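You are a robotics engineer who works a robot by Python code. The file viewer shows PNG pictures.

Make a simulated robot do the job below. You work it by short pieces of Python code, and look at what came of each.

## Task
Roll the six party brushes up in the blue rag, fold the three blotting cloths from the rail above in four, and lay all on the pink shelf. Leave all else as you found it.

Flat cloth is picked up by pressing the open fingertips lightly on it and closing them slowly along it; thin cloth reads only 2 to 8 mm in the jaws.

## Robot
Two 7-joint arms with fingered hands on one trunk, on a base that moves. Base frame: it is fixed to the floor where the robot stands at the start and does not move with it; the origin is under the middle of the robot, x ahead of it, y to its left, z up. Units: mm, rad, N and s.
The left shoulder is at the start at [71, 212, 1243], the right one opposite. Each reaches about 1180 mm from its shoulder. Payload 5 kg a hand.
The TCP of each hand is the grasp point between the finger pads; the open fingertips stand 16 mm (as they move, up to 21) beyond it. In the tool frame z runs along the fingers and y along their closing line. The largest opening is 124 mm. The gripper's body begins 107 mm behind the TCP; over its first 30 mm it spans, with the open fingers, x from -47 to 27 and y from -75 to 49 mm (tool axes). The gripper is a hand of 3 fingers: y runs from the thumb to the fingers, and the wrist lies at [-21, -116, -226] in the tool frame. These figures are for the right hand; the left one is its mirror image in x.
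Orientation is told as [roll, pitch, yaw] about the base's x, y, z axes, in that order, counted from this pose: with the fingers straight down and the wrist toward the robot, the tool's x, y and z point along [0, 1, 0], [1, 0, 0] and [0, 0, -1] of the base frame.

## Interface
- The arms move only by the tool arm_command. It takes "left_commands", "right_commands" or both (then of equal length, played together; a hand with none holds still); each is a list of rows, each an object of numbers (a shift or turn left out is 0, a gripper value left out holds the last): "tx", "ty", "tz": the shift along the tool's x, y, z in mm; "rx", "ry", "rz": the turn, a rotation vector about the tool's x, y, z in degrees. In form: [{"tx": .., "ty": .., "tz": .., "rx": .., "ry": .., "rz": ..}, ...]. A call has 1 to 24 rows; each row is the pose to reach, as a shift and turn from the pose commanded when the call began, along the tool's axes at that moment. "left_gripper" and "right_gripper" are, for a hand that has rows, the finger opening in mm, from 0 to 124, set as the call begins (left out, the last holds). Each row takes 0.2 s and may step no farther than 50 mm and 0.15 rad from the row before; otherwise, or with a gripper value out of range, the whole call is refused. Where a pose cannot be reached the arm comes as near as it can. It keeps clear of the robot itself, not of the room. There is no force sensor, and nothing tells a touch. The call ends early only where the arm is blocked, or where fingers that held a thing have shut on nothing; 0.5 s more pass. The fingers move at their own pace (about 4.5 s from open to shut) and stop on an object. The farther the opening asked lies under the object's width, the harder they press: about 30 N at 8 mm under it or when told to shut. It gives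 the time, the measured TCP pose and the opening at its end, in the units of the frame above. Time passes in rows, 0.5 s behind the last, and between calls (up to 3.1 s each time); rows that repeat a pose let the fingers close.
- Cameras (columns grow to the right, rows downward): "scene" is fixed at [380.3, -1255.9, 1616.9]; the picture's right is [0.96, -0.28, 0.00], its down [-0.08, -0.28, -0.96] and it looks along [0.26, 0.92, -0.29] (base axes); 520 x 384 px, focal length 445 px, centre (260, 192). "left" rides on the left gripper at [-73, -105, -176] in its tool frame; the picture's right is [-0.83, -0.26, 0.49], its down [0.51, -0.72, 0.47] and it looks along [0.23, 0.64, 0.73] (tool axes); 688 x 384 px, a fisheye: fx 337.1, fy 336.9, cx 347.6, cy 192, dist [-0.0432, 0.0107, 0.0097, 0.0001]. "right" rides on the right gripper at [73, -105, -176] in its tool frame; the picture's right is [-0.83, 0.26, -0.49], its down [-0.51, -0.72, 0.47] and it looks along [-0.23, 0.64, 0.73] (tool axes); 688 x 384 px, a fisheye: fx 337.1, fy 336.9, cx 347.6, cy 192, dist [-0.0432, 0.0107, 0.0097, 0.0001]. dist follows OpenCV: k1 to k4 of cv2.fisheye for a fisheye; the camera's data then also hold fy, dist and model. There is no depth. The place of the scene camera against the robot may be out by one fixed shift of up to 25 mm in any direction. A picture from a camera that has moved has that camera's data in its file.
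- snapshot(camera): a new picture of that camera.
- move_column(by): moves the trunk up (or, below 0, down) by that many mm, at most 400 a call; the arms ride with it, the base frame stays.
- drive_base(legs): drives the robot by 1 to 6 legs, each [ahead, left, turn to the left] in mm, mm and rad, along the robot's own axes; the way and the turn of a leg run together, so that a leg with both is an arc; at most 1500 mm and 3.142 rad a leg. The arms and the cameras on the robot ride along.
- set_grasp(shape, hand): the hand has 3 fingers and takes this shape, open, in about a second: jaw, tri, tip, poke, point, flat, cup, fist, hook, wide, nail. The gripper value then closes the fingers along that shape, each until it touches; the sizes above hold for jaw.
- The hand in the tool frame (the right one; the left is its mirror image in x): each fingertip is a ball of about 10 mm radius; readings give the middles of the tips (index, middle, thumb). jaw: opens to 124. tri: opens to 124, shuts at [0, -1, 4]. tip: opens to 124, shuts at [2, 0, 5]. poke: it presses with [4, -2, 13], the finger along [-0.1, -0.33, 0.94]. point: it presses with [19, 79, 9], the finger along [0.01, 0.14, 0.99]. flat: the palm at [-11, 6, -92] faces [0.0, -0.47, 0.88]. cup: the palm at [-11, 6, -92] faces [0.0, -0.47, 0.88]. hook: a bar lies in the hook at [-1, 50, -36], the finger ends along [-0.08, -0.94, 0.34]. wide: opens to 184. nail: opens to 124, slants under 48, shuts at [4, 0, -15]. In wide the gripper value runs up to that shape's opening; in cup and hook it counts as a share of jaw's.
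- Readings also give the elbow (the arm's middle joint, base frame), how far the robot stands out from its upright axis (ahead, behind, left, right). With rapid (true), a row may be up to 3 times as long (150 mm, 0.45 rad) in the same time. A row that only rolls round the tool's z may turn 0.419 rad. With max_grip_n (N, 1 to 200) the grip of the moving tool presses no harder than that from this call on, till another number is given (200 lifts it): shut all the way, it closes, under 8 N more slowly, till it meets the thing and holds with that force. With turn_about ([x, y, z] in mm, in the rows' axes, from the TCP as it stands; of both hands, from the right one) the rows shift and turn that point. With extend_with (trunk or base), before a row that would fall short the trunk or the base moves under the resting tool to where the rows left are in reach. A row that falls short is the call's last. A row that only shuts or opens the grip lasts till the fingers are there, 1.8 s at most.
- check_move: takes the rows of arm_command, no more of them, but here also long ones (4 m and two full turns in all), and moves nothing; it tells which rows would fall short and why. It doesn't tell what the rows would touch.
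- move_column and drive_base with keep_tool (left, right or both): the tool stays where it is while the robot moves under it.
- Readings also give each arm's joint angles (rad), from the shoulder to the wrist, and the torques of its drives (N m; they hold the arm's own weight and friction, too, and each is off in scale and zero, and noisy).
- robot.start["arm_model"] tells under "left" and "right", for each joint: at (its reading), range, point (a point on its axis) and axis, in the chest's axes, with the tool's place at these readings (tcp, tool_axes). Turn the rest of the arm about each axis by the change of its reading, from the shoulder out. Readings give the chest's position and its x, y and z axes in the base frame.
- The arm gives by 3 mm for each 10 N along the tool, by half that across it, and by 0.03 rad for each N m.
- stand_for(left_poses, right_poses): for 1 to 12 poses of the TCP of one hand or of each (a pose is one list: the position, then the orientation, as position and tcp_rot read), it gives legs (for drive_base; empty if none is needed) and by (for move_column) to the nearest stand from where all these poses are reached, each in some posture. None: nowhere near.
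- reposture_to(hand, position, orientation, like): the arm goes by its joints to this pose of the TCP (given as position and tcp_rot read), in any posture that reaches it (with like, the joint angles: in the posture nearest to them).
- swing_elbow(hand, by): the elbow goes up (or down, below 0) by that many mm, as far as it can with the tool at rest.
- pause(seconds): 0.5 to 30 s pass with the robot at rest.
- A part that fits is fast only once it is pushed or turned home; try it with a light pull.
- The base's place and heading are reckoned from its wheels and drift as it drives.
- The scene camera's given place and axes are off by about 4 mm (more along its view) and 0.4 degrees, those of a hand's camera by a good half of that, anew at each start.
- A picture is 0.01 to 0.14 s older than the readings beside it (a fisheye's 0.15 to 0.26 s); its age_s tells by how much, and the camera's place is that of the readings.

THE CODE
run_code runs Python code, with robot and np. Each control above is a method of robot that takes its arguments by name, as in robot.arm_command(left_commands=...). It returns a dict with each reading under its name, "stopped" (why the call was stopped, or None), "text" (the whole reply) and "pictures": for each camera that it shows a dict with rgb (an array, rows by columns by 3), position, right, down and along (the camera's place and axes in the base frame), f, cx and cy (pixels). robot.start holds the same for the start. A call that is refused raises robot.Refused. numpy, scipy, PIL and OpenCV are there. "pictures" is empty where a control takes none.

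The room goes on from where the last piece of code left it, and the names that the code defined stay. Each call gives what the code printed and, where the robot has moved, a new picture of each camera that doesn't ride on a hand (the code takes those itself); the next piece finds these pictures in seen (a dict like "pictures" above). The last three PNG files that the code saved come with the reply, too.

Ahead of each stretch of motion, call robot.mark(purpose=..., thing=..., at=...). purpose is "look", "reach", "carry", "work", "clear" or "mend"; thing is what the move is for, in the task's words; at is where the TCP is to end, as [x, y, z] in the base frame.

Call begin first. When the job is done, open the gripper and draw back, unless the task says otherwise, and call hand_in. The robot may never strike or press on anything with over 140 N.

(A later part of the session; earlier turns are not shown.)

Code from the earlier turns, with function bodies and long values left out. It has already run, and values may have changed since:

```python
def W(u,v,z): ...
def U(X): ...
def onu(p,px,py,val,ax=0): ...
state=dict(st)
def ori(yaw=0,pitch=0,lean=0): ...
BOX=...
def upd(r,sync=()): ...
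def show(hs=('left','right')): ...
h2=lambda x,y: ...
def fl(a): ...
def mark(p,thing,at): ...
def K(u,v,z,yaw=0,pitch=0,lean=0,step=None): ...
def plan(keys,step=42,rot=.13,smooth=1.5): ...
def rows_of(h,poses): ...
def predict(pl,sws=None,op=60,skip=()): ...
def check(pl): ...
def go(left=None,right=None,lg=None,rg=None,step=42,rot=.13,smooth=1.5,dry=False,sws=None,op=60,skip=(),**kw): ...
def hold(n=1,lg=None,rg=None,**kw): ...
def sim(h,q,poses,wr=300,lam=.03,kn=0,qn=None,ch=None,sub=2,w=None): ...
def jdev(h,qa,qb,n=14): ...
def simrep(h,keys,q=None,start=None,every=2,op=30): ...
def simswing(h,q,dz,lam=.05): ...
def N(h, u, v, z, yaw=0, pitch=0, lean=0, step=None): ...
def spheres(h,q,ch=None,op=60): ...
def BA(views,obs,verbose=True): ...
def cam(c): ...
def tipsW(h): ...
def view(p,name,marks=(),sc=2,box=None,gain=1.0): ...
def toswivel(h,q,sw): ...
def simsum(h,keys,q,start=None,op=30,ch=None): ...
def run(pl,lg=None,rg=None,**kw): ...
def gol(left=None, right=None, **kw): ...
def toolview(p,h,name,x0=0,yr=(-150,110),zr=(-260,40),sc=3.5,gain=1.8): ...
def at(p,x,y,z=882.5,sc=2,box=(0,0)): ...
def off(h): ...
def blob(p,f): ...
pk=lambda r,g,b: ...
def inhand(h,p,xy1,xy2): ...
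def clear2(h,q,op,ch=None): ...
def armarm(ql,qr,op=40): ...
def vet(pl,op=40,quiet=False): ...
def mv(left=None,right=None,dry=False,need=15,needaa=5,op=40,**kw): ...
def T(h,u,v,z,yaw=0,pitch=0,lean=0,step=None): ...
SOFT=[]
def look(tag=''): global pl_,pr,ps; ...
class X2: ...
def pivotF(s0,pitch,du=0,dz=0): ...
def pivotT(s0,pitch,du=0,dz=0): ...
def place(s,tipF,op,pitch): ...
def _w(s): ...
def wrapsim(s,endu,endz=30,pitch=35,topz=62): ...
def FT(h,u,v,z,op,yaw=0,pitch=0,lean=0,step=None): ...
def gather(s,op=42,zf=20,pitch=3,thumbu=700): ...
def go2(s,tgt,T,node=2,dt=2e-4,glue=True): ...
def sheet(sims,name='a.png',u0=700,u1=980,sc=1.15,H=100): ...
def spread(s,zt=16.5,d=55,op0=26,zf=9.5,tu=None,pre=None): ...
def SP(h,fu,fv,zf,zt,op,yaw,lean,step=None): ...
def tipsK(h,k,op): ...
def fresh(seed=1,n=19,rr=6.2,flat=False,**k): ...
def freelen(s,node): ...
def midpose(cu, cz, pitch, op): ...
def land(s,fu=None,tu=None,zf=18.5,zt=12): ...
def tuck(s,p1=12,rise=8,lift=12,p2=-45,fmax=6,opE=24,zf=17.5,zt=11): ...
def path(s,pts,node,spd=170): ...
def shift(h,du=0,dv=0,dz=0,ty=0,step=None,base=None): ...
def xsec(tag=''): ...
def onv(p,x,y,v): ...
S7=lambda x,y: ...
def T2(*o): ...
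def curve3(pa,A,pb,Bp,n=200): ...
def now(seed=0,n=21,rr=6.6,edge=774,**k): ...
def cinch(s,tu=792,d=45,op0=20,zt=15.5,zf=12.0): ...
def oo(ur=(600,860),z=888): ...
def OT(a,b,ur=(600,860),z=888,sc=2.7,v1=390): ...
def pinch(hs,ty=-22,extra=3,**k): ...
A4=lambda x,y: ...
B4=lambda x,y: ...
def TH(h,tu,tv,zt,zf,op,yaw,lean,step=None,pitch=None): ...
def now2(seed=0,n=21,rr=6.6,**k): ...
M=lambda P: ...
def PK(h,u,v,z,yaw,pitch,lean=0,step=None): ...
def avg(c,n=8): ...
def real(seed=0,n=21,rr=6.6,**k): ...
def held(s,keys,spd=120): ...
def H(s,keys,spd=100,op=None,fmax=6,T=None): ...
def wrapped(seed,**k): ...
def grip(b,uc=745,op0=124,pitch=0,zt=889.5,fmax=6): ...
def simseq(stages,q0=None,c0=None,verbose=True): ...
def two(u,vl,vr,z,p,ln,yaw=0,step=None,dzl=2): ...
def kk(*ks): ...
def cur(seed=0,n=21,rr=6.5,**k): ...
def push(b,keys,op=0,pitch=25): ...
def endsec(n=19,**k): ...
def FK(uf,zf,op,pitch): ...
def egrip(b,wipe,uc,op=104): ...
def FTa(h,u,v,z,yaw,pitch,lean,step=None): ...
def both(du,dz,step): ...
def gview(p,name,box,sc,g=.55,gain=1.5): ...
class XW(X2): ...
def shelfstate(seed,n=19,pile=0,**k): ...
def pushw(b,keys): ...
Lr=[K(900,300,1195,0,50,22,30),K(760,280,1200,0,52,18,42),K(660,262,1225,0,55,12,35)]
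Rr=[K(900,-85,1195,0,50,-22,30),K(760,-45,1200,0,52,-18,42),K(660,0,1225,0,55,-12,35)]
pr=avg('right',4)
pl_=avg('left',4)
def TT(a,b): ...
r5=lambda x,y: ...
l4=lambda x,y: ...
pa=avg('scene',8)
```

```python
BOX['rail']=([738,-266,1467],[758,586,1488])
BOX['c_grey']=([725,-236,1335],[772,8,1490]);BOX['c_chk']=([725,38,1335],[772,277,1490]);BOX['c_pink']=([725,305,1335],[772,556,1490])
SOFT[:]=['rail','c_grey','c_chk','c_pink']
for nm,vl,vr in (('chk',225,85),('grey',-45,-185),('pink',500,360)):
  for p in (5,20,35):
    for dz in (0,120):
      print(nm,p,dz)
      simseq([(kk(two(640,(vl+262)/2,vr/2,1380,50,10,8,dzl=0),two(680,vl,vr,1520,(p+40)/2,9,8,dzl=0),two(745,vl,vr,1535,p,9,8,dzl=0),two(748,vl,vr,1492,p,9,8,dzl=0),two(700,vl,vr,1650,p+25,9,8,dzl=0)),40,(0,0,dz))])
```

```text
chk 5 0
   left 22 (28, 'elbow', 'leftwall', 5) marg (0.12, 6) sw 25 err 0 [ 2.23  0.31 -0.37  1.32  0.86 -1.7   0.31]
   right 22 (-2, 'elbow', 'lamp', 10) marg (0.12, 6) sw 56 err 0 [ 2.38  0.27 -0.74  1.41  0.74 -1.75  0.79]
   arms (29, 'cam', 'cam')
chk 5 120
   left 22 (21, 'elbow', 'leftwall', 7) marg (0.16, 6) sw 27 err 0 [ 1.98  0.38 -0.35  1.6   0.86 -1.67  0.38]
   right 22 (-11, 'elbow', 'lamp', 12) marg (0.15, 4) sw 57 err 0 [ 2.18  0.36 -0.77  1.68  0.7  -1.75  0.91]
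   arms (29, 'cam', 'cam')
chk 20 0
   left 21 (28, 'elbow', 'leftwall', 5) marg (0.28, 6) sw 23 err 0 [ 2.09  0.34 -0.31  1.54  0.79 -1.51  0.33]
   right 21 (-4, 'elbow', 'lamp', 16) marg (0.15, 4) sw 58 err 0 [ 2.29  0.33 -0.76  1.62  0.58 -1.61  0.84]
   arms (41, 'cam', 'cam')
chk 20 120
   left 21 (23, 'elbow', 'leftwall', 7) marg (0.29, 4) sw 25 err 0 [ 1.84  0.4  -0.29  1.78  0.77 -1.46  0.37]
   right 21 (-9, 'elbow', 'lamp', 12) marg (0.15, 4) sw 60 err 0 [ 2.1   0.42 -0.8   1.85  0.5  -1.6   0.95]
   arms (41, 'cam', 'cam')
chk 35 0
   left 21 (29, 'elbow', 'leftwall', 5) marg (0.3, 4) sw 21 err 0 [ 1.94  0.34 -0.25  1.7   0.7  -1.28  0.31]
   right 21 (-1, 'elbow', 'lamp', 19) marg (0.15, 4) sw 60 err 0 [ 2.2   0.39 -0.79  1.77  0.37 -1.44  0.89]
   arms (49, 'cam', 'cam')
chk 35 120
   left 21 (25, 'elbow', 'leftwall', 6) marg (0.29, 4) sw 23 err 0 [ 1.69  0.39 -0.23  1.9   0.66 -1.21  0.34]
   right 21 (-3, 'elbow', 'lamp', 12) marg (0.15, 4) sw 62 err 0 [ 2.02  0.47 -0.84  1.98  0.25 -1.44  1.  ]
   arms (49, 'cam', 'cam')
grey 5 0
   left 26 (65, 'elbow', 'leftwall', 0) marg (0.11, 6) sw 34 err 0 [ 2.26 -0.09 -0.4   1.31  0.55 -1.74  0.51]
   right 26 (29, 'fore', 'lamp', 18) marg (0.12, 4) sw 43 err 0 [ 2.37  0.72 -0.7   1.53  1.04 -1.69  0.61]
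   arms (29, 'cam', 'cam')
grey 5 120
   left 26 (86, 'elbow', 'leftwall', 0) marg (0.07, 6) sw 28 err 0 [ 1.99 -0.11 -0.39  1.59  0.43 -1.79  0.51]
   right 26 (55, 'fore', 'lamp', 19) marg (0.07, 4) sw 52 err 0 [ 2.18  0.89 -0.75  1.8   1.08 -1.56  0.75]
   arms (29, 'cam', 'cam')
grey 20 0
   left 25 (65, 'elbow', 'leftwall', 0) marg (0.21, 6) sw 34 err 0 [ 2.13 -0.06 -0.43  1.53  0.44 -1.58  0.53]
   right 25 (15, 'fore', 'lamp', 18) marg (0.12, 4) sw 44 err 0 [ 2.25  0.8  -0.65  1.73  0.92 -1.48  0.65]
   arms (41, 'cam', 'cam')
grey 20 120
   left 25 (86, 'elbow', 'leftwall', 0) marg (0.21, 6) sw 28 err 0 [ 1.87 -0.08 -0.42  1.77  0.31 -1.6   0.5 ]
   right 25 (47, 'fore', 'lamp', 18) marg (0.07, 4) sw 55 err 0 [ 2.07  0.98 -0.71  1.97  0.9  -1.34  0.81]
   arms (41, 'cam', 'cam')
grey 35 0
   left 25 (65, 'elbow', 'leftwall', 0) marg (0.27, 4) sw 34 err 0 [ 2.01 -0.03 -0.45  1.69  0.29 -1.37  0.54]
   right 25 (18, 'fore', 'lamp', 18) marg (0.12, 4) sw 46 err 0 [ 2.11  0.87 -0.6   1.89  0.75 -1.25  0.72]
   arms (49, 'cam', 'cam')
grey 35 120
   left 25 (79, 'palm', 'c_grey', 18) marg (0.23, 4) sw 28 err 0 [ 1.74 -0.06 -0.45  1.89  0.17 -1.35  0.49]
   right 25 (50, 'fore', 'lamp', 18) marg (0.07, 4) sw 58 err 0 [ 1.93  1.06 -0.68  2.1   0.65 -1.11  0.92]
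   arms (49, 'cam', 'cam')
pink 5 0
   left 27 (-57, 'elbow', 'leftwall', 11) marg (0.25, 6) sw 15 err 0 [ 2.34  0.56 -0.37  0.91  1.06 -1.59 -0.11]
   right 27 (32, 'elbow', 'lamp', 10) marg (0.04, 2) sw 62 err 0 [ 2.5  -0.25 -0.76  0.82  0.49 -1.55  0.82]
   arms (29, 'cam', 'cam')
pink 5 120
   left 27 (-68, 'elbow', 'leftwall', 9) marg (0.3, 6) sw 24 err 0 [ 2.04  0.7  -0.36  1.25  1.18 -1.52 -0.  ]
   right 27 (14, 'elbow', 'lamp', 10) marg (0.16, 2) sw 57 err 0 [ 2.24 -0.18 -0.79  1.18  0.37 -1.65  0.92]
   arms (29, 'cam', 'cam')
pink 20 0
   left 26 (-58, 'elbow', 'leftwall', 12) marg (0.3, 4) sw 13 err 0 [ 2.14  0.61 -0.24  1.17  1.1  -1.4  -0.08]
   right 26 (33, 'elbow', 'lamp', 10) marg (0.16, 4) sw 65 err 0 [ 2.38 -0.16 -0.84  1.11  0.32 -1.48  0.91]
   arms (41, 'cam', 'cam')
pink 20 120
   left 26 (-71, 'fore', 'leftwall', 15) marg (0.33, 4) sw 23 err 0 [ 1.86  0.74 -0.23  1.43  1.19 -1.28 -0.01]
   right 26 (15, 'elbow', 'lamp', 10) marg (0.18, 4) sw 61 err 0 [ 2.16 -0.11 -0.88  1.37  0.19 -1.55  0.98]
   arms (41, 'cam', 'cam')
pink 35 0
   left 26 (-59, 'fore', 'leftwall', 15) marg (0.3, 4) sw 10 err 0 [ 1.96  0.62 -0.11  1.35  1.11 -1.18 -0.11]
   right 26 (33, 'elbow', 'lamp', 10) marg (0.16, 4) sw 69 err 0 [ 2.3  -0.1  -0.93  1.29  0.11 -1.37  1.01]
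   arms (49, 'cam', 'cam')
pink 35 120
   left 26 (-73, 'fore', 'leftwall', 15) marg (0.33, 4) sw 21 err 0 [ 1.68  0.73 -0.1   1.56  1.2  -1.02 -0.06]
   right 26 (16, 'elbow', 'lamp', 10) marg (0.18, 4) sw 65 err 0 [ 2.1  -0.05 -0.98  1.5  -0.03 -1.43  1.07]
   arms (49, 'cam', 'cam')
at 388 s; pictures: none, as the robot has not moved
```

```python
q_now={h:np.array(state[h+'_joint angles']) for h in('left','right')}
def cyc(vl,vr,p,q0,c0=None,dz=0,vt=150):
    d=(0,0,dz)
    return simseq([(kk(two(655,(vl+262)/2,vr/2,1380,50,10,8,dzl=0),two(690,vl,vr,1520,(p+40)/2,9,8,dzl=0),two(745,vl,vr,1535,p,9,8,dzl=0),two(748,vl,vr,1492,p,9,8,dzl=0),two(735,vl,vr,1645,p+10,9,8,dzl=0)),40,d),
      (kk(two(670,vl,vr,1620,p+10,9,8,dzl=0),two(650,vt+70,vt-70,1300,20,9,8,dzl=0),two(750,vt+70,vt-70,1030,15,9,8,dzl=0),two(640,vt+70,vt-70,900,45,9,8,dzl=0)),10,d),
      (dict(left=[K(560,vt+150,1000,0,45,8),K(560,vt+200,1100,0,45,8),K(560,vt+200,1100,0,45,8)],right=[K(640,vt-70,960,30,25,-8),K(700,vt,940,80,5,-5),K(700,vt,895,85,0,0)]),50,d),
      (dict(right=[K(700,vt,1030,85,5,0),K(690,vt-100,1290,30,40,0),K(900,vt-150,1290,0,45,0),K(840,vt-150,1170,0,55,0)]),20,d)],q0=q0,c0=c0)
for sw in (45,35):
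    q0=dict(q_now);q0['right']=toswivel('right',q_now['right'],sw)
    print('--- sw',sw);cyc(225,85,20,q0)
```

```text
swing to 45 [ 1.24  0.53 -0.64  2.36 -0.18 -1.42  0.94] dz -117 margin 0.15
--- sw 45
   left 20 (32, 'elbow', 'leftwall', 5) marg (0.28, 6) sw 25 err 0 [ 2.23  0.28 -0.37  1.24  0.83 -1.64  0.27]
   right 20 (4, 'elbow', 'lamp', 15) marg (0.1, 6) sw 37 err 0 [ 2.26  0.11 -0.48  1.34  0.46 -1.8   0.58]
   arms (41, 'cam', 'cam')
   left 30 (26, 'palm', 'c_chk', 16) marg (0.22, 6) sw 35 err 0 [ 0.59  0.51 -0.27  2.05  0.46 -0.54  0.22]
   right 30 (3, 'elbow', 'lamp', 4) marg (0.0, 6) sw 39 err 1 [ 0.81  0.46 -0.81  2.11 -0.54 -1.03  1.14]
   arms (38, 'cam', 'cam')
   left 17 (-24, 'elbow', 'leftwall', 15) marg (0.17, 4) sw 41 err 0 [ 0.62  0.72  0.08  2.34  0.62 -0.9   0.4 ]
   right 17 (14, 'elbow', 'desk', 0) marg (0.35, 4) sw 64 err 0 [ 1.58  0.43 -1.12  1.45  1.4  -1.16 -0.47]
   arms (65, 'cam', 'cam')
   right 29 (-38, 'body', 'c_grey', 21) marg (0.39, 4) sw 60 err 0 [ 1.5   0.59 -0.96  1.9  -0.27 -1.28  1.17]
   arms (213, 'knuckle', 'palm')
 swing to 35 [ 1.14  0.4  -0.52  2.36 -0.21 -1.39  0.77] dz -163 margin 0.15
--- sw 35
   left 20 (32, 'elbow', 'leftwall', 5) marg (0.28, 6) sw 25 err 0 [ 2.23  0.28 -0.37  1.24  0.83 -1.64  0.27]
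   right 20 (29, 'elbow', 'lamp', 16) marg (0.06, 6) sw 29 err 0 [ 2.22  0.03 -0.36  1.34  0.33 -1.83  0.49]
   arms (41, 'cam', 'cam')
   left 30 (26, 'palm', 'c_chk', 16) marg (0.22, 6) sw 35 err 0 [ 0.59  0.51 -0.27  2.05  0.46 -0.54  0.22]
   right 30 (4, 'elbow', 'desk', 29) marg (0.0, 6) sw 38 err 5 [ 0.8   0.46 -0.8   2.11 -0.54 -1.02  1.13]
   arms (38, 'cam', 'cam')
   left 17 (-24, 'elbow', 'leftwall', 15) marg (0.17, 4) sw 41 err 0 [ 0.62  0.72  0.08  2.34  0.62 -0.9   0.4 ]
   right 17 (12, 'elbow', 'desk', 0) marg (0.35, 4) sw 64 err 0 [ 1.57  0.43 -1.11  1.45  1.4  -1.17 -0.47]
   arms (65, 'cam', 'cam')
   right 29 (-38, 'body', 'c_grey', 21) marg (0.39, 4) sw 60 err 0 [ 1.49  0.58 -0.96  1.9  -0.28 -1.28  1.17]
   arms (213, 'knuckle', 'palm')
at 388 s; pictures: none, as the robot has not moved
```

```python
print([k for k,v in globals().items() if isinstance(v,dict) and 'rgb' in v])
def lampmarks(c,r,z,tilt=0):
    return [(c[0]+r*np.cos(a),c[1]+r*np.sin(a),z-np.tan(np.radians(tilt))*r*np.cos(a)) for a in np.linspace(0,2*np.pi,24,endpoint=False)]
mk=lampmarks((720,-428),155,1385,13)
view(pa,'c.png',sc=5,box=(150,120,360,240),gain=1.6,marks=mk)
p0=robot.start['pictures'];print(p0.keys())
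```

```text
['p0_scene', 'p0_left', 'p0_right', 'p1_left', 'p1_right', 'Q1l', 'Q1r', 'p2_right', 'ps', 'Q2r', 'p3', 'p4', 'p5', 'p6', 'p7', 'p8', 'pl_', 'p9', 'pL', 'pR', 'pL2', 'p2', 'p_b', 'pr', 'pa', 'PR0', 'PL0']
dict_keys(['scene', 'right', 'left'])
at 388 s; pictures: c.png
```

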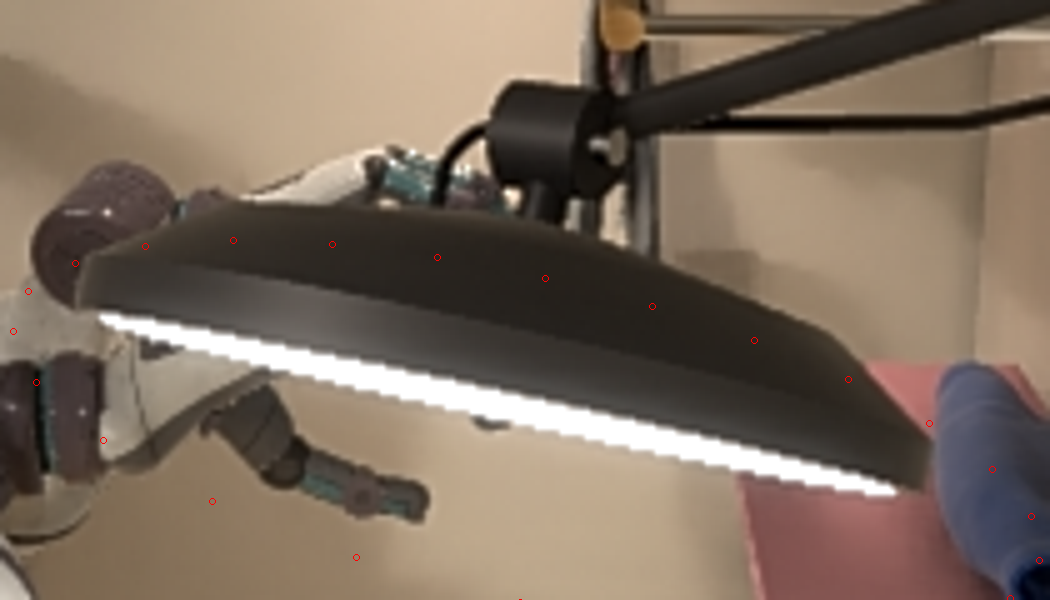

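```python
BOX.pop('lamp',None)
CYL={'lamp':((718,-428),160,1330,1450)}
def clear2(h,q,op,ch=None):
    best=(1e9,'','')
    for n,c,r in spheres(h,q,ch,op):
        c=U(c)
        for b,(lo,hi) in BOX.items():
            if n in('knuckle','thumb') and b in('table',)+tuple(SOFT): continue
            d=np.linalg.norm(np.maximum(0,np.maximum(np.array(lo)-c,c-np.array(hi))))-r
            if d<best[0]:best=(round(d),n,b)
        for b,(cc,rr,z0,z1) in CYL.items():
            d=np.hypot(max(0,np.hypot(*(c[:2]-cc))-rr),max(0,z0-c[2],c[2]-z1))-r
            if d<best[0]:best=(round(d),n,b)
    return best
def cyc(vl,vr,p,q0=None,c0=None,d=(0,0,0),vt=130):
    return simseq([(kk(two(655,(vl+262)/2,vr/2,1380,50,10,8,dzl=0),two(690,vl,vr,1520,(p+40)/2,9,8,dzl=0),two(745,vl,vr,1535,p,9,8,dzl=0),two(748,vl,vr,1492,p,9,8,dzl=0),two(735,vl,vr,1645,p+15,9,8,dzl=0)),40,d),
      (kk(two(680,vl,vr,1620,p+20,9,8,dzl=0),two(665,vt+70,vt-70,1300,45,9,8,dzl=0),two(750,vt+70,vt-70,1030,25,9,8,dzl=0),two(640,vt+70,vt-70,900,40,9,8,dzl=0)),10,d),
      (dict(left=[K(610,vt+120,1000,0,45,8),K(640,vt+180,1100,0,45,8),K(650,vt+180,1200,0,45,8)],right=[K(640,vt-70,960,30,25,-8),K(700,vt,940,80,5,-5),K(700,vt,895,85,0,0)]),50,d),
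      (dict(right=[K(700,vt,1030,85,5,0),K(690,vt,1290,30,40,0),K(900,vt,1290,0,50,0),K(840,vt,1170,0,55,0)]),20,d)],q0=q0,c0=c0)
sv=BOX.pop('c_chk')
for d in ((0,0,0),(-80,0,0),(-80,0,80)):
    print('---',d);cyc(225,85,20,d=d)
BOX['c_chk']=sv
```

```text
--- (0, 0, 0)
   left 20 (32, 'elbow', 'leftwall', 5) marg (0.28, 6) sw 24 err 0 [ 2.18  0.29 -0.35  1.32  0.82 -1.58  0.28]
   right 20 (11, 'elbow', 'lamp', 9) marg (0.15, 4) sw 55 err 0 [ 2.34  0.29 -0.76  1.41  0.68 -1.64  0.77]
   arms (41, 'cam', 'cam')
   left 29 (41, 'elbow', 'leftwall', 11) marg (0.38, 4) sw 34 err 0 [ 0.64  0.5  -0.31  2.07  0.42 -0.67  0.28]
   right 29 (11, 'elbow', 'lamp', 5) marg (0.29, 4) sw 63 err 0 [ 1.15  0.68 -1.17  2.15 -0.38 -1.22  1.44]
   arms (45, 'cam', 'cam')
   left 19 (-2, 'elbow', 'leftwall', 18) marg (0.25, 4) sw 33 err 0 [ 1.05  0.6  -0.13  2.2   0.57 -1.13  0.42]
   right 19 (44, 'wrist', 'shelf', 15) marg (0.33, 4) sw 83 err 0 [ 1.8   0.53 -1.47  1.47  1.64 -0.94 -0.47]
   arms (60, 'cam', 'cam')
   right 29 (20, 'wrist', 'c_grey', 7) marg (0.46, 4) sw 80 err 0 [ 1.85  0.43 -1.42  1.73 -0.18 -1.44  1.48]
   arms (77, 'knuckle', 'cam')
--- (-80, 0, 0)
   left 20 (55, 'elbow', 'leftwall', 5) marg (0.42, 6) sw 23 err 0 [ 2.24  0.22 -0.37  1.05  0.78 -1.44  0.15]
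   right 20 (88, 'elbow', 'lamp', 8) marg (0.34, 4) sw 56 err 0 [ 2.37  0.27 -0.82  1.19  0.7  -1.46  0.69]
   arms (41, 'cam', 'cam')
   left 29 (59, 'knuckle', 'shelf', 21) marg (0.53, 6) sw 32 err 0 [ 0.79  0.43 -0.36  1.88  0.47 -0.65  0.21]
   right 29 (56, 'palm', 'c_grey', 16) marg (0.47, 4) sw 63 err 0 [ 1.21  0.65 -1.13  1.98 -0.31 -1.08  1.43]
   arms (45, 'cam', 'cam')
   left 19 (29, 'elbow', 'leftwall', 18) marg (0.44, 4) sw 29 err 0 [ 1.16  0.51 -0.19  2.    0.54 -1.07  0.33]
   right 19 (48, 'wrist', 'shelf', 15) marg (0.52, 4) sw 82 err 0 [ 1.82  0.42 -1.45  1.18  1.77 -0.99 -0.69]
   arms (60, 'cam', 'cam')
   right 29 (26, 'wrist', 'c_grey', 7) marg (0.66, 4) sw 80 err 0 [ 1.87  0.39 -1.4   1.51 -0.18 -1.26  1.49]
   arms (77, 'knuckle', 'cam')
--- (-80, 0, 80)
   left 20 (52, 'elbow', 'leftwall', 5) marg (0.44, 6) sw 25 err 0 [ 2.06  0.26 -0.36  1.27  0.77 -1.43  0.21]
   right 20 (83, 'elbow', 'lamp', 9) marg (0.34, 4) sw 58 err 0 [ 2.24  0.34 -0.85  1.39  0.67 -1.46  0.79]
   arms (41, 'cam', 'cam')
   left 29 (59, 'knuckle', 'shelf', 21) marg (0.54, 4) sw 33 err 0 [ 0.73  0.42 -0.39  1.77  0.47 -0.49  0.15]
   right 29 (56, 'palm', 'c_grey', 16) marg (0.43, 4) sw 63 err 0 [ 1.13  0.63 -1.16  1.87 -0.46 -0.99  1.53]
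   arms (45, 'cam', 'cam')
   left 19 (43, 'elbow', 'leftwall', 18) marg (0.52, 4) sw 29 err 0 [ 1.01  0.49 -0.18  2.    0.5  -0.95  0.29]
   right 19 (51, 'wrist', 'shelf', 15) marg (0.61, 4) sw 92 err 0 [ 1.82  0.39 -1.64  1.1   1.92 -0.84 -0.8 ]
   arms (60, 'cam', 'cam')
   right 29 (28, 'wrist', 'c_grey', 7) marg (0.63, 4) sw 83 err 0 [ 1.82  0.38 -1.51  1.48 -0.25 -1.26  1.62]
   arms (77, 'knuckle', 'cam')
at 388 s; pictures: none, as the robot has not moved
```

```python
mark('reach','blotting cloth (checkered)',(748,155,1530))
r=upd(robot.drive_base(legs=[[-80,0,0]]),['left','right']);print(r['stopped']);show()
VL,VR=226,86
ks=kk(two(630,240,30,1380,48,10,8,dzl=0),two(690,VL,VR,1520,28,9,8,dzl=0),two(742,VL,VR,1535,14,9,6,dzl=0,step=25))
mv(**ks,op=46,smooth=1.5)
pr=avg('right',3);pl_=avg('left',3);view(pr,'a.png',gain=1.2);view(pl_,'b.png',gain=1.2);show()
pa=avg('scene',6);view(pa,'c.png',sc=8,box=(200,20,330,150),gain=1.8)
```

```text
None
left tcp [ 582.7  249.3 1223.9] ypl [-0.  54.9 12.1] w 44.5 q [ 1.01  0.43 -0.1   2.22  0.5  -1.01  0.32] sw 24 elb [103. 412. 890.] (76, 'elbow', 'leftwall')
right tcp [ 582.4  -14.  1223.9] ypl [ -0.1  54.8 -11.9] w 45.3 q [ 1.52  0.75 -0.97  2.37 -0.11 -1.47  1.27] sw 65 elb [ 332. -487. 1078.] (151, 'knuckle', 'c_grey')
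t 389.6 stopped None base [-155.0, 0.5, -0.132] chest [-104.0, -7.3, 1252.7] [-438.0, 126.0]
 vet 12 rows {'left': ((54, 'elbow', 'leftwall', 3), 'marg', (0.31, 4), 'sw', 28, 'err', 0), 'right': ((82, 'elbow', 'lamp', 7), 'marg', (0.16, 4), 'sw', 54, 'err', 0)} arms (26, 'cam', 'cam', 11)
 off left [-2.3 -0.6  1.2]
 off right [-1.6  0.4  0.8]
left tcp [ 739.7  225.4 1536.2] ypl [-6.1 14.3  9.2] w 44.5 q [ 2.23  0.21 -0.44  0.94  0.81 -1.66  0.18] sw 28 elb [ 319.  335. 1364.] (85, 'thumb', 'c_chk')
right tcp [ 740.4   86.4 1535.8] ypl [ 6.1 14.1 -9. ] w 45.3 q [ 2.31  0.19 -0.8   1.07  0.79 -1.68  0.7 ] sw 53 elb [ 410. -233. 1394.] (86, 'thumb', 'c_chk')
t 392.6 stopped None base [-155.2, 0.6, -0.132] chest [-105.7, -6.9, 1252.6] [-438.0, 126.0]
at 393 s; pictures: scene, a.png, b.png, c.png
```

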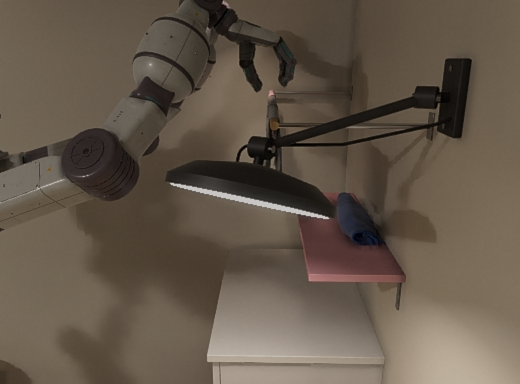

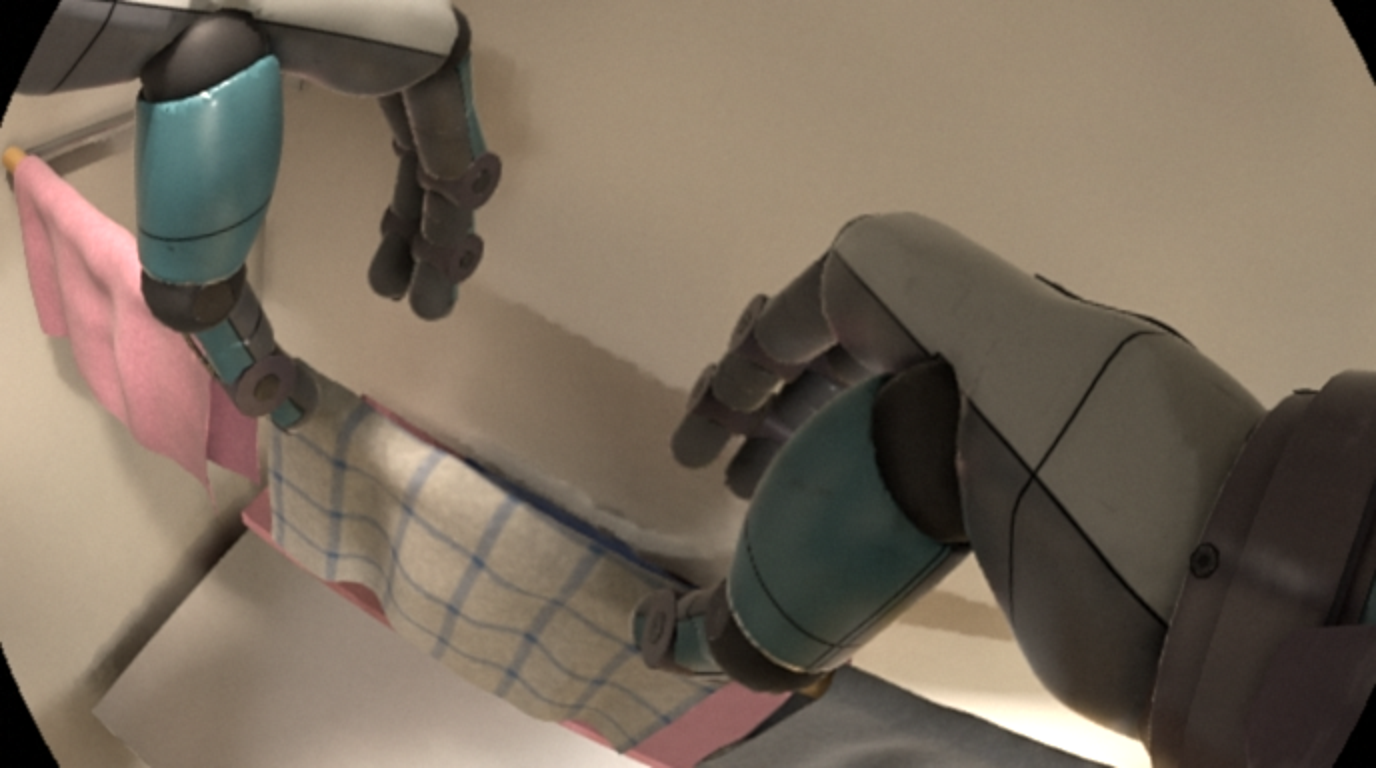

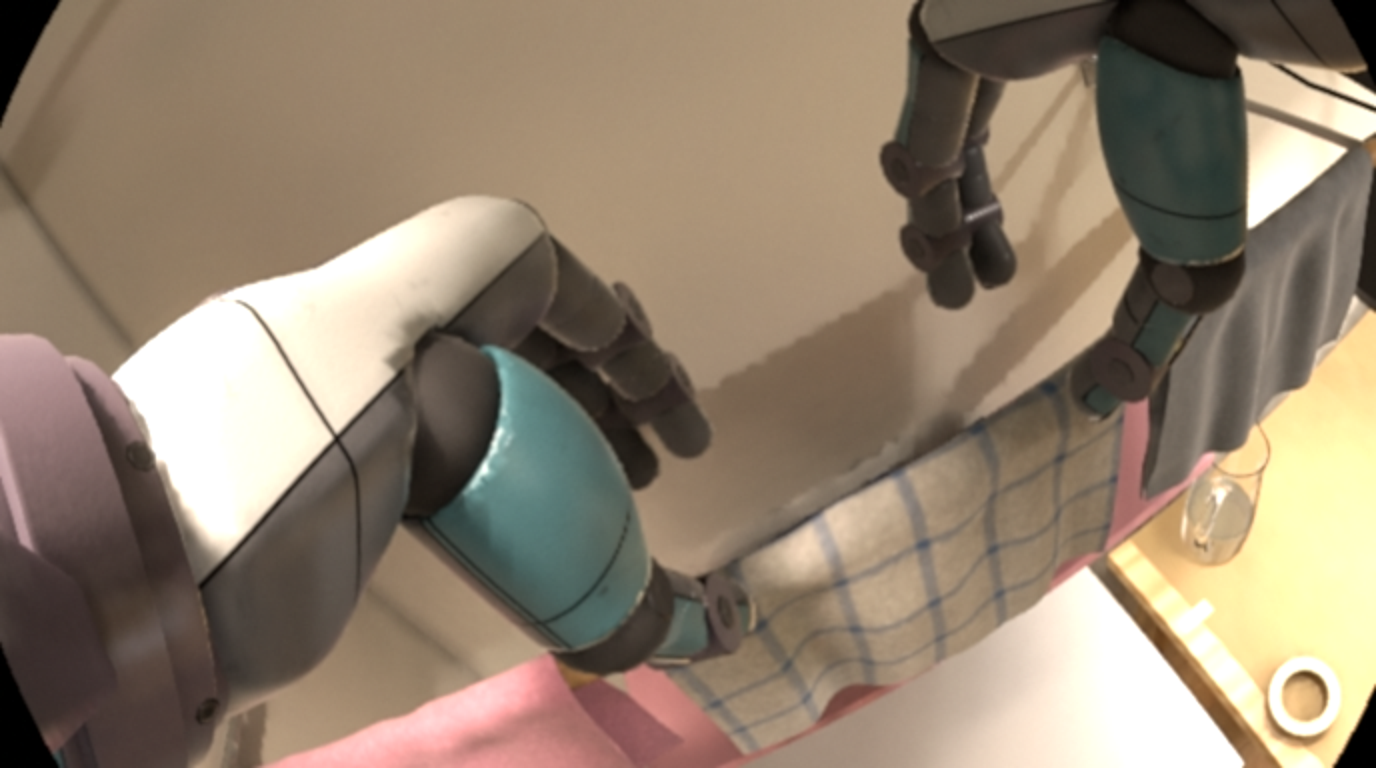

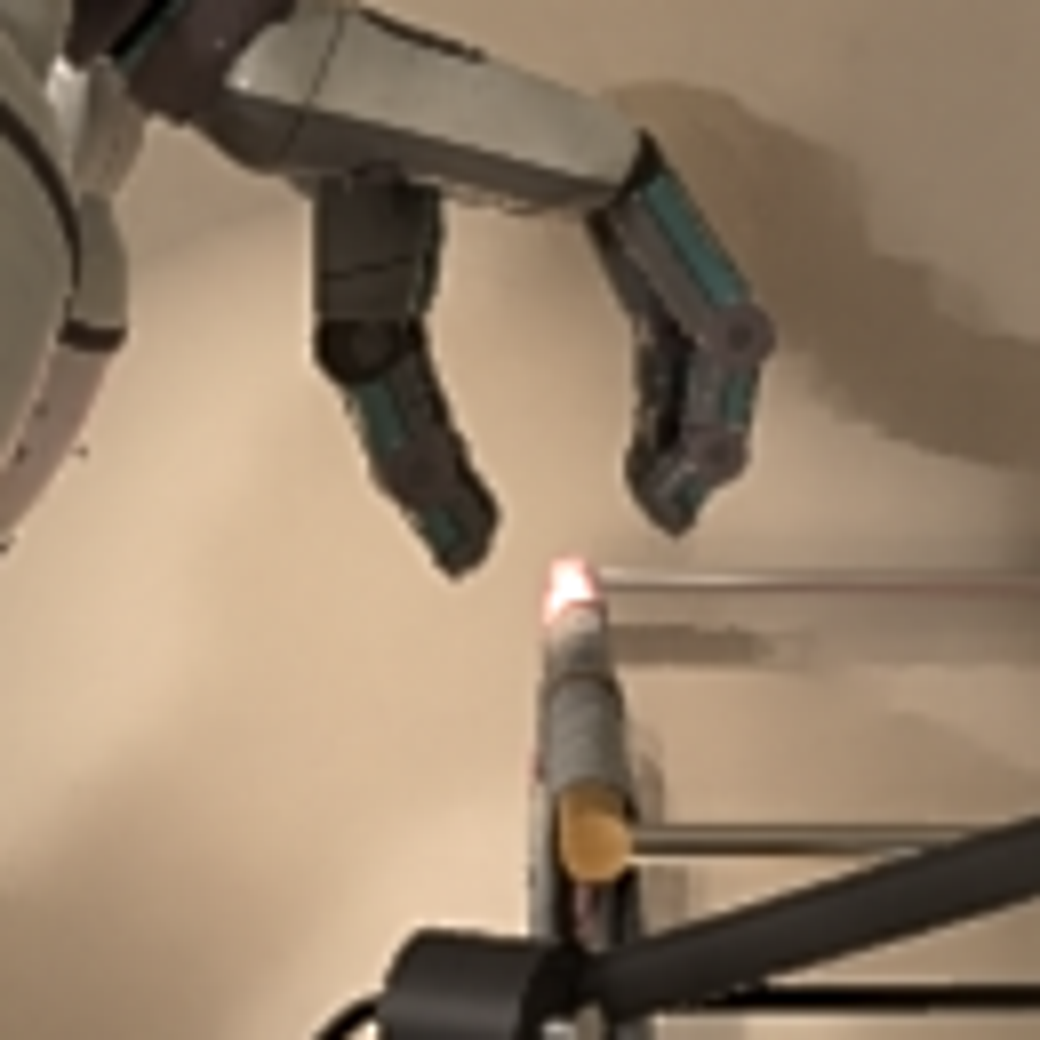

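```python
for a,b in [((365,402),(730,568)),((437,455),(820,515)),((515,497),(903,472)),((597,545),(981,425)),((470,549),(923,545)),((455,610),(932,604))]: print(TT(a,b))
tl,tr=tipsW('left'),tipsW('right');print(tl.round(0),tr.round(0))
mk=[tuple(x) for x in tr]+[(748,v,1488.5) for v in(-234,3,39,86,226,272)]+[(748,-264,1477)]
view(pa,'c.png',sc=16,box=(240,62,305,137),gain=1.8,marks=mk)
for h,p in(('right',pr),('left',pl_)):
    view(p,'a.png' if h=='right' else 'b.png',sc=4,box=(100,110,440,390) if h=='right' else (260,110,600,390),gain=1.3,marks=[tuple(x) for x in tl]+[tuple(x) for x in tr]+[(748+11.5*np.sin(.62),v,1477+11.5*np.cos(.62)) for v in range(-20,330,20)])
```

```text
(array([ 760.,  227., 1480.]), array([1.3, 1.3]))
(array([ 756.,  185., 1484.]), array([0.7, 0.7]))
(array([ 755.,  149., 1486.]), array([1., 1.]))
(array([ 753.,  111., 1488.]), array([0.8, 0.8]))
(array([ 735.,  155., 1464.]), array([2., 2.]))
(array([ 742.,  155., 1400.]), array([0.4, 0.4]))
[[ 770.  213. 1541.]
 [ 774.  236. 1538.]
 [ 708.  228. 1523.]] [[ 773.   99. 1540.]
 [ 776.   75. 1537.]
 [ 708.   84. 1524.]]
at 393 s; pictures: c.png, a.png, b.png
```

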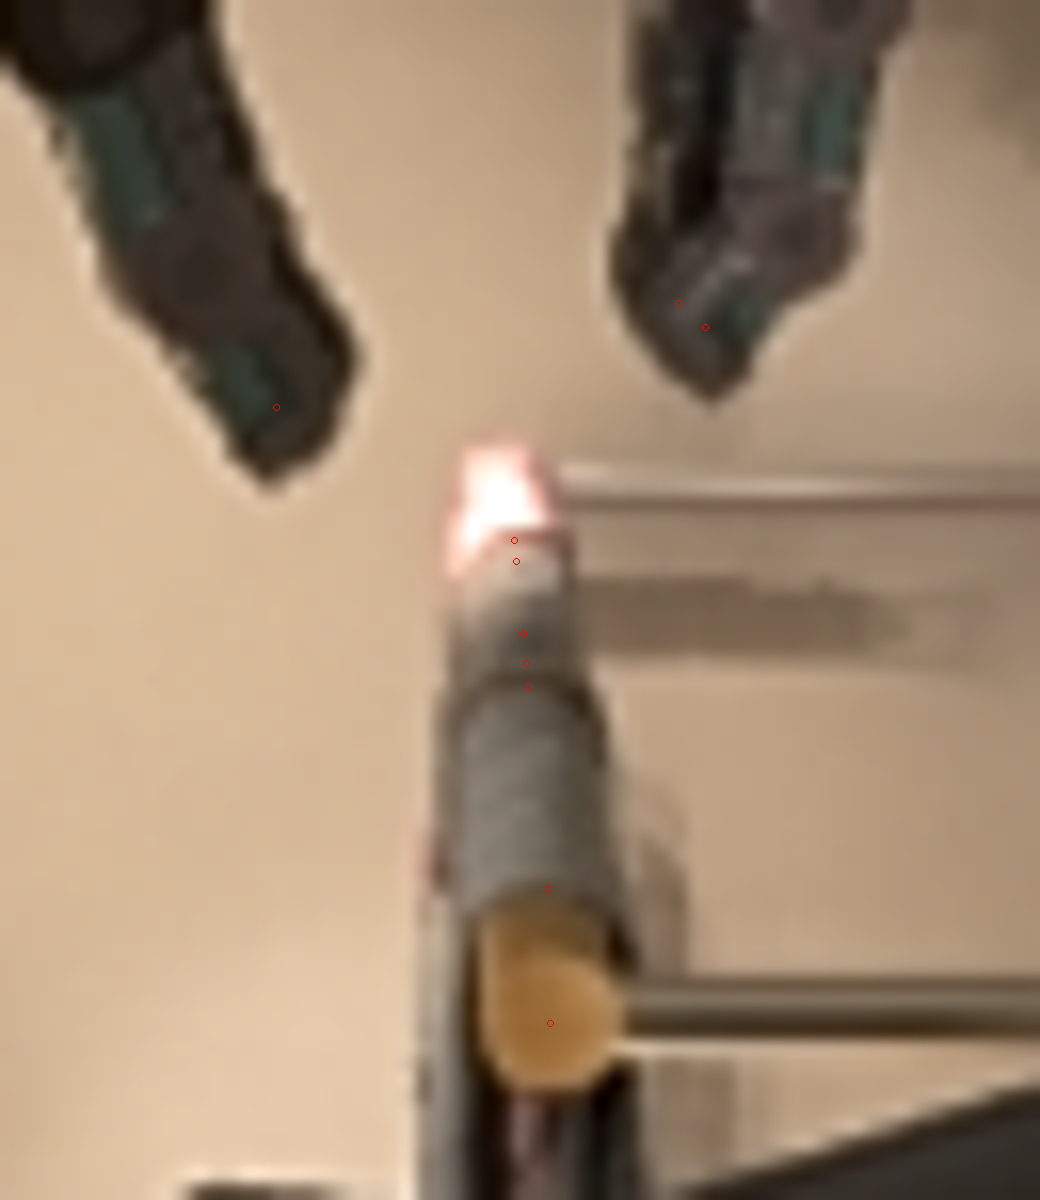

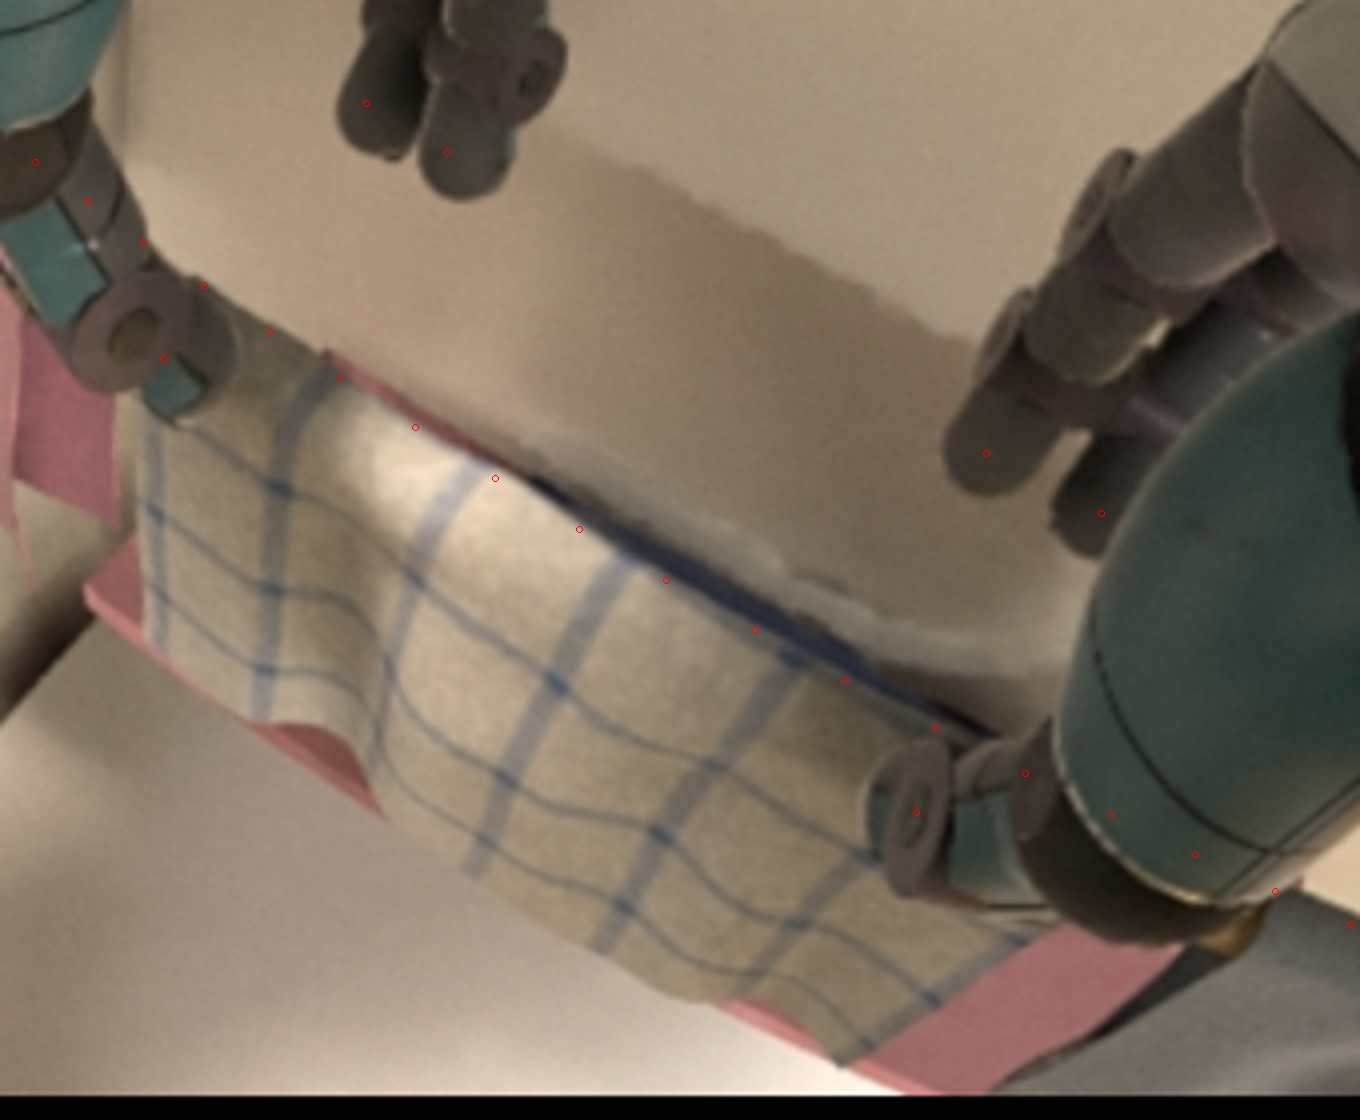

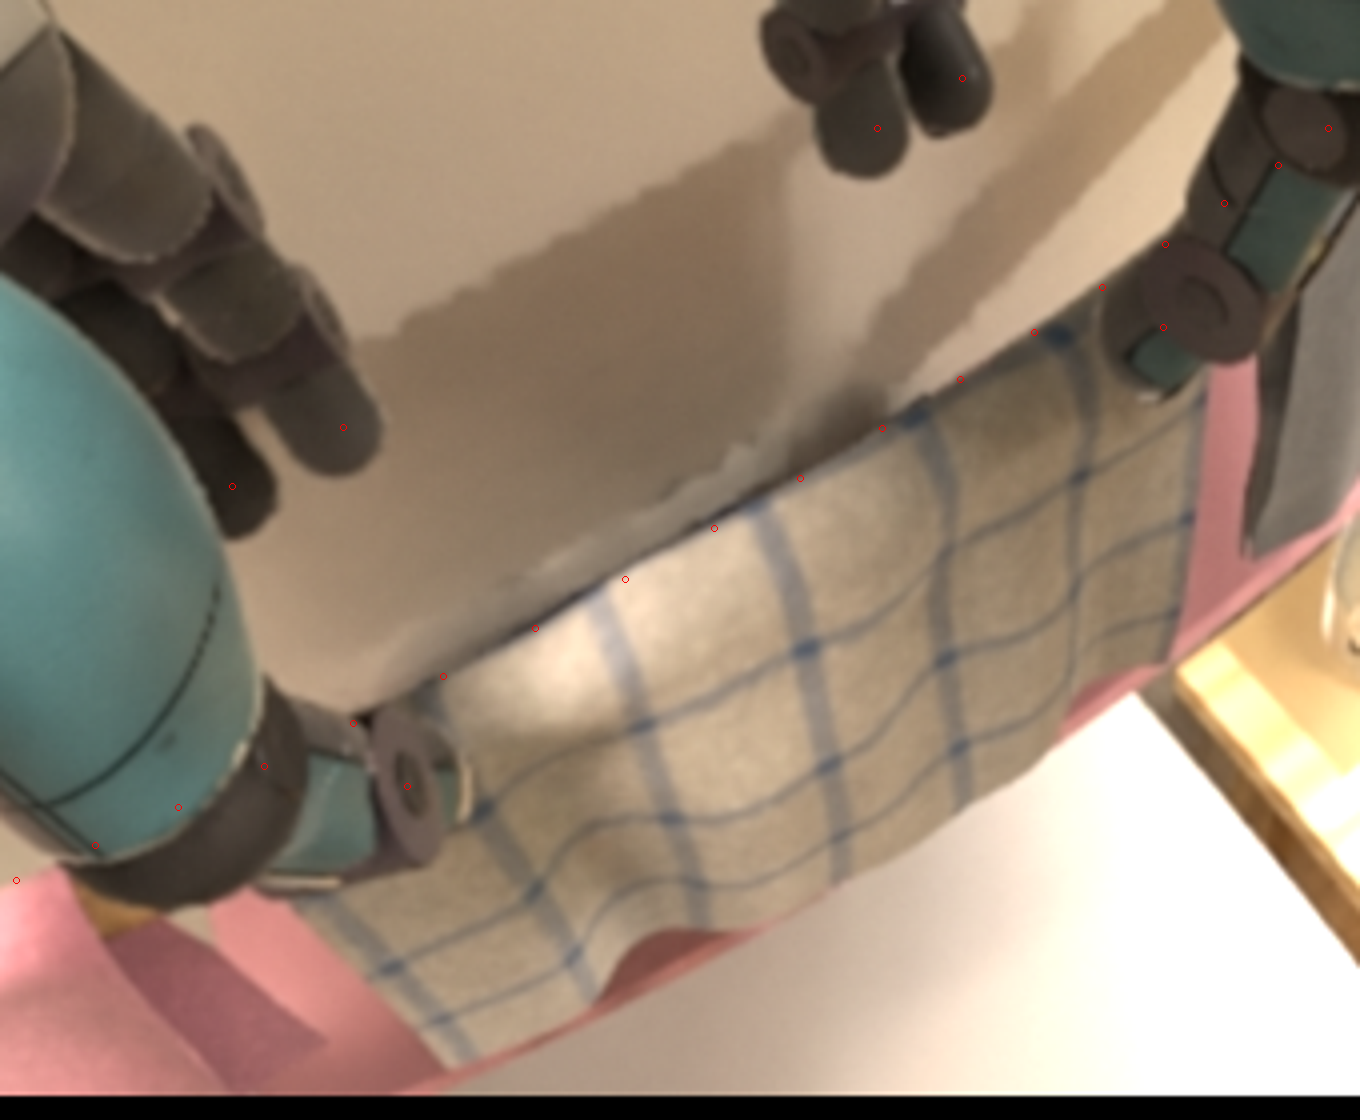

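```python
def RK(h,v,hh,yaw,pitch,lean,step=None,du=0):
    R=ori(yaw,pitch,lean);return (W(748+du,v,1477)-R[:,2]*(hh+4.3),R,step)
def railkeys(hh,step,dl=0): return RK('left',VL-1,hh,-5,7,9,step),RK('right',VR+1,hh,5,8,-9,step,du=.5)
mark('reach','blotting cloth (checkered)',(748,155,1484))
mv(**kk(railkeys(22,14),railkeys(3,8)),op=40,smooth=.8,lg=36,rg=36)
pl=plan(kk(railkeys(4,.3),railkeys(19,1.7),railkeys(27,4)),smooth=.3);print(len(pl['left']))
try: run(pl,lg=0,rg=0,max_grip_n=10)
except RuntimeError: pass
print(state['left_fingertips'],state['right_fingertips']);show()
def lookr(box=(200,20,330,150),sc=8):
    global pr,pl_,pa
    pr=avg('right',3);pl_=avg('left',3);view(pr,'a.png',gain=1.25);view(pl_,'b.png',gain=1.25);pa=avg('scene',5);view(pa,'c.png',sc=sc,box=box,gain=1.8)
lookr((230,50,320,150),10)
```

```text
vet 6 rows {'left': ((72, 'palm', 'c_chk', 5), 'marg', (0.3, 6), 'sw', 29, 'err', 0), 'right': ((72, 'palm', 'c_chk', 5), 'marg', (0.29, 6), 'sw', 52, 'err', 0)} arms (18, 'cam', 'cam', 5)
 off left [-1.9 -0.5  1.1]
15
 off left [-2.1 -1.1  0.9]
 off right [-2.1  0.   0.5]
[[-8.0, 6.5, 4.6], [14.7, 5.8, 4.1], [0.7, -10.7, 1.8]] [[7.5, 8.7, 3.8], [-15.9, 9.7, 3.8], [0.9, -10.7, 1.6]]
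left tcp [ 742.5  229.1 1508.6] ypl [-5.   7.2  9.1] w 2.4 q [ 2.26  0.22 -0.53  0.84  0.87 -1.7   0.19] sw 32 elb [ 316.  333. 1378.] (62, 'thumb', 'c_chk')
right tcp [ 742.5   81.8 1508.1] ypl [ 5.1  7.9 -8.9] w 6.5 q [ 2.3   0.18 -0.81  1.02  0.83 -1.72  0.7 ] sw 53 elb [ 410. -228. 1392.] (61, 'thumb', 'c_chk')
t 399.3 stopped None base [-155.2, 0.5, -0.132] chest [-106.0, -7.1, 1254.3] [-438.0, 126.0]
at 401 s; pictures: scene, a.png, b.png, c.png
```

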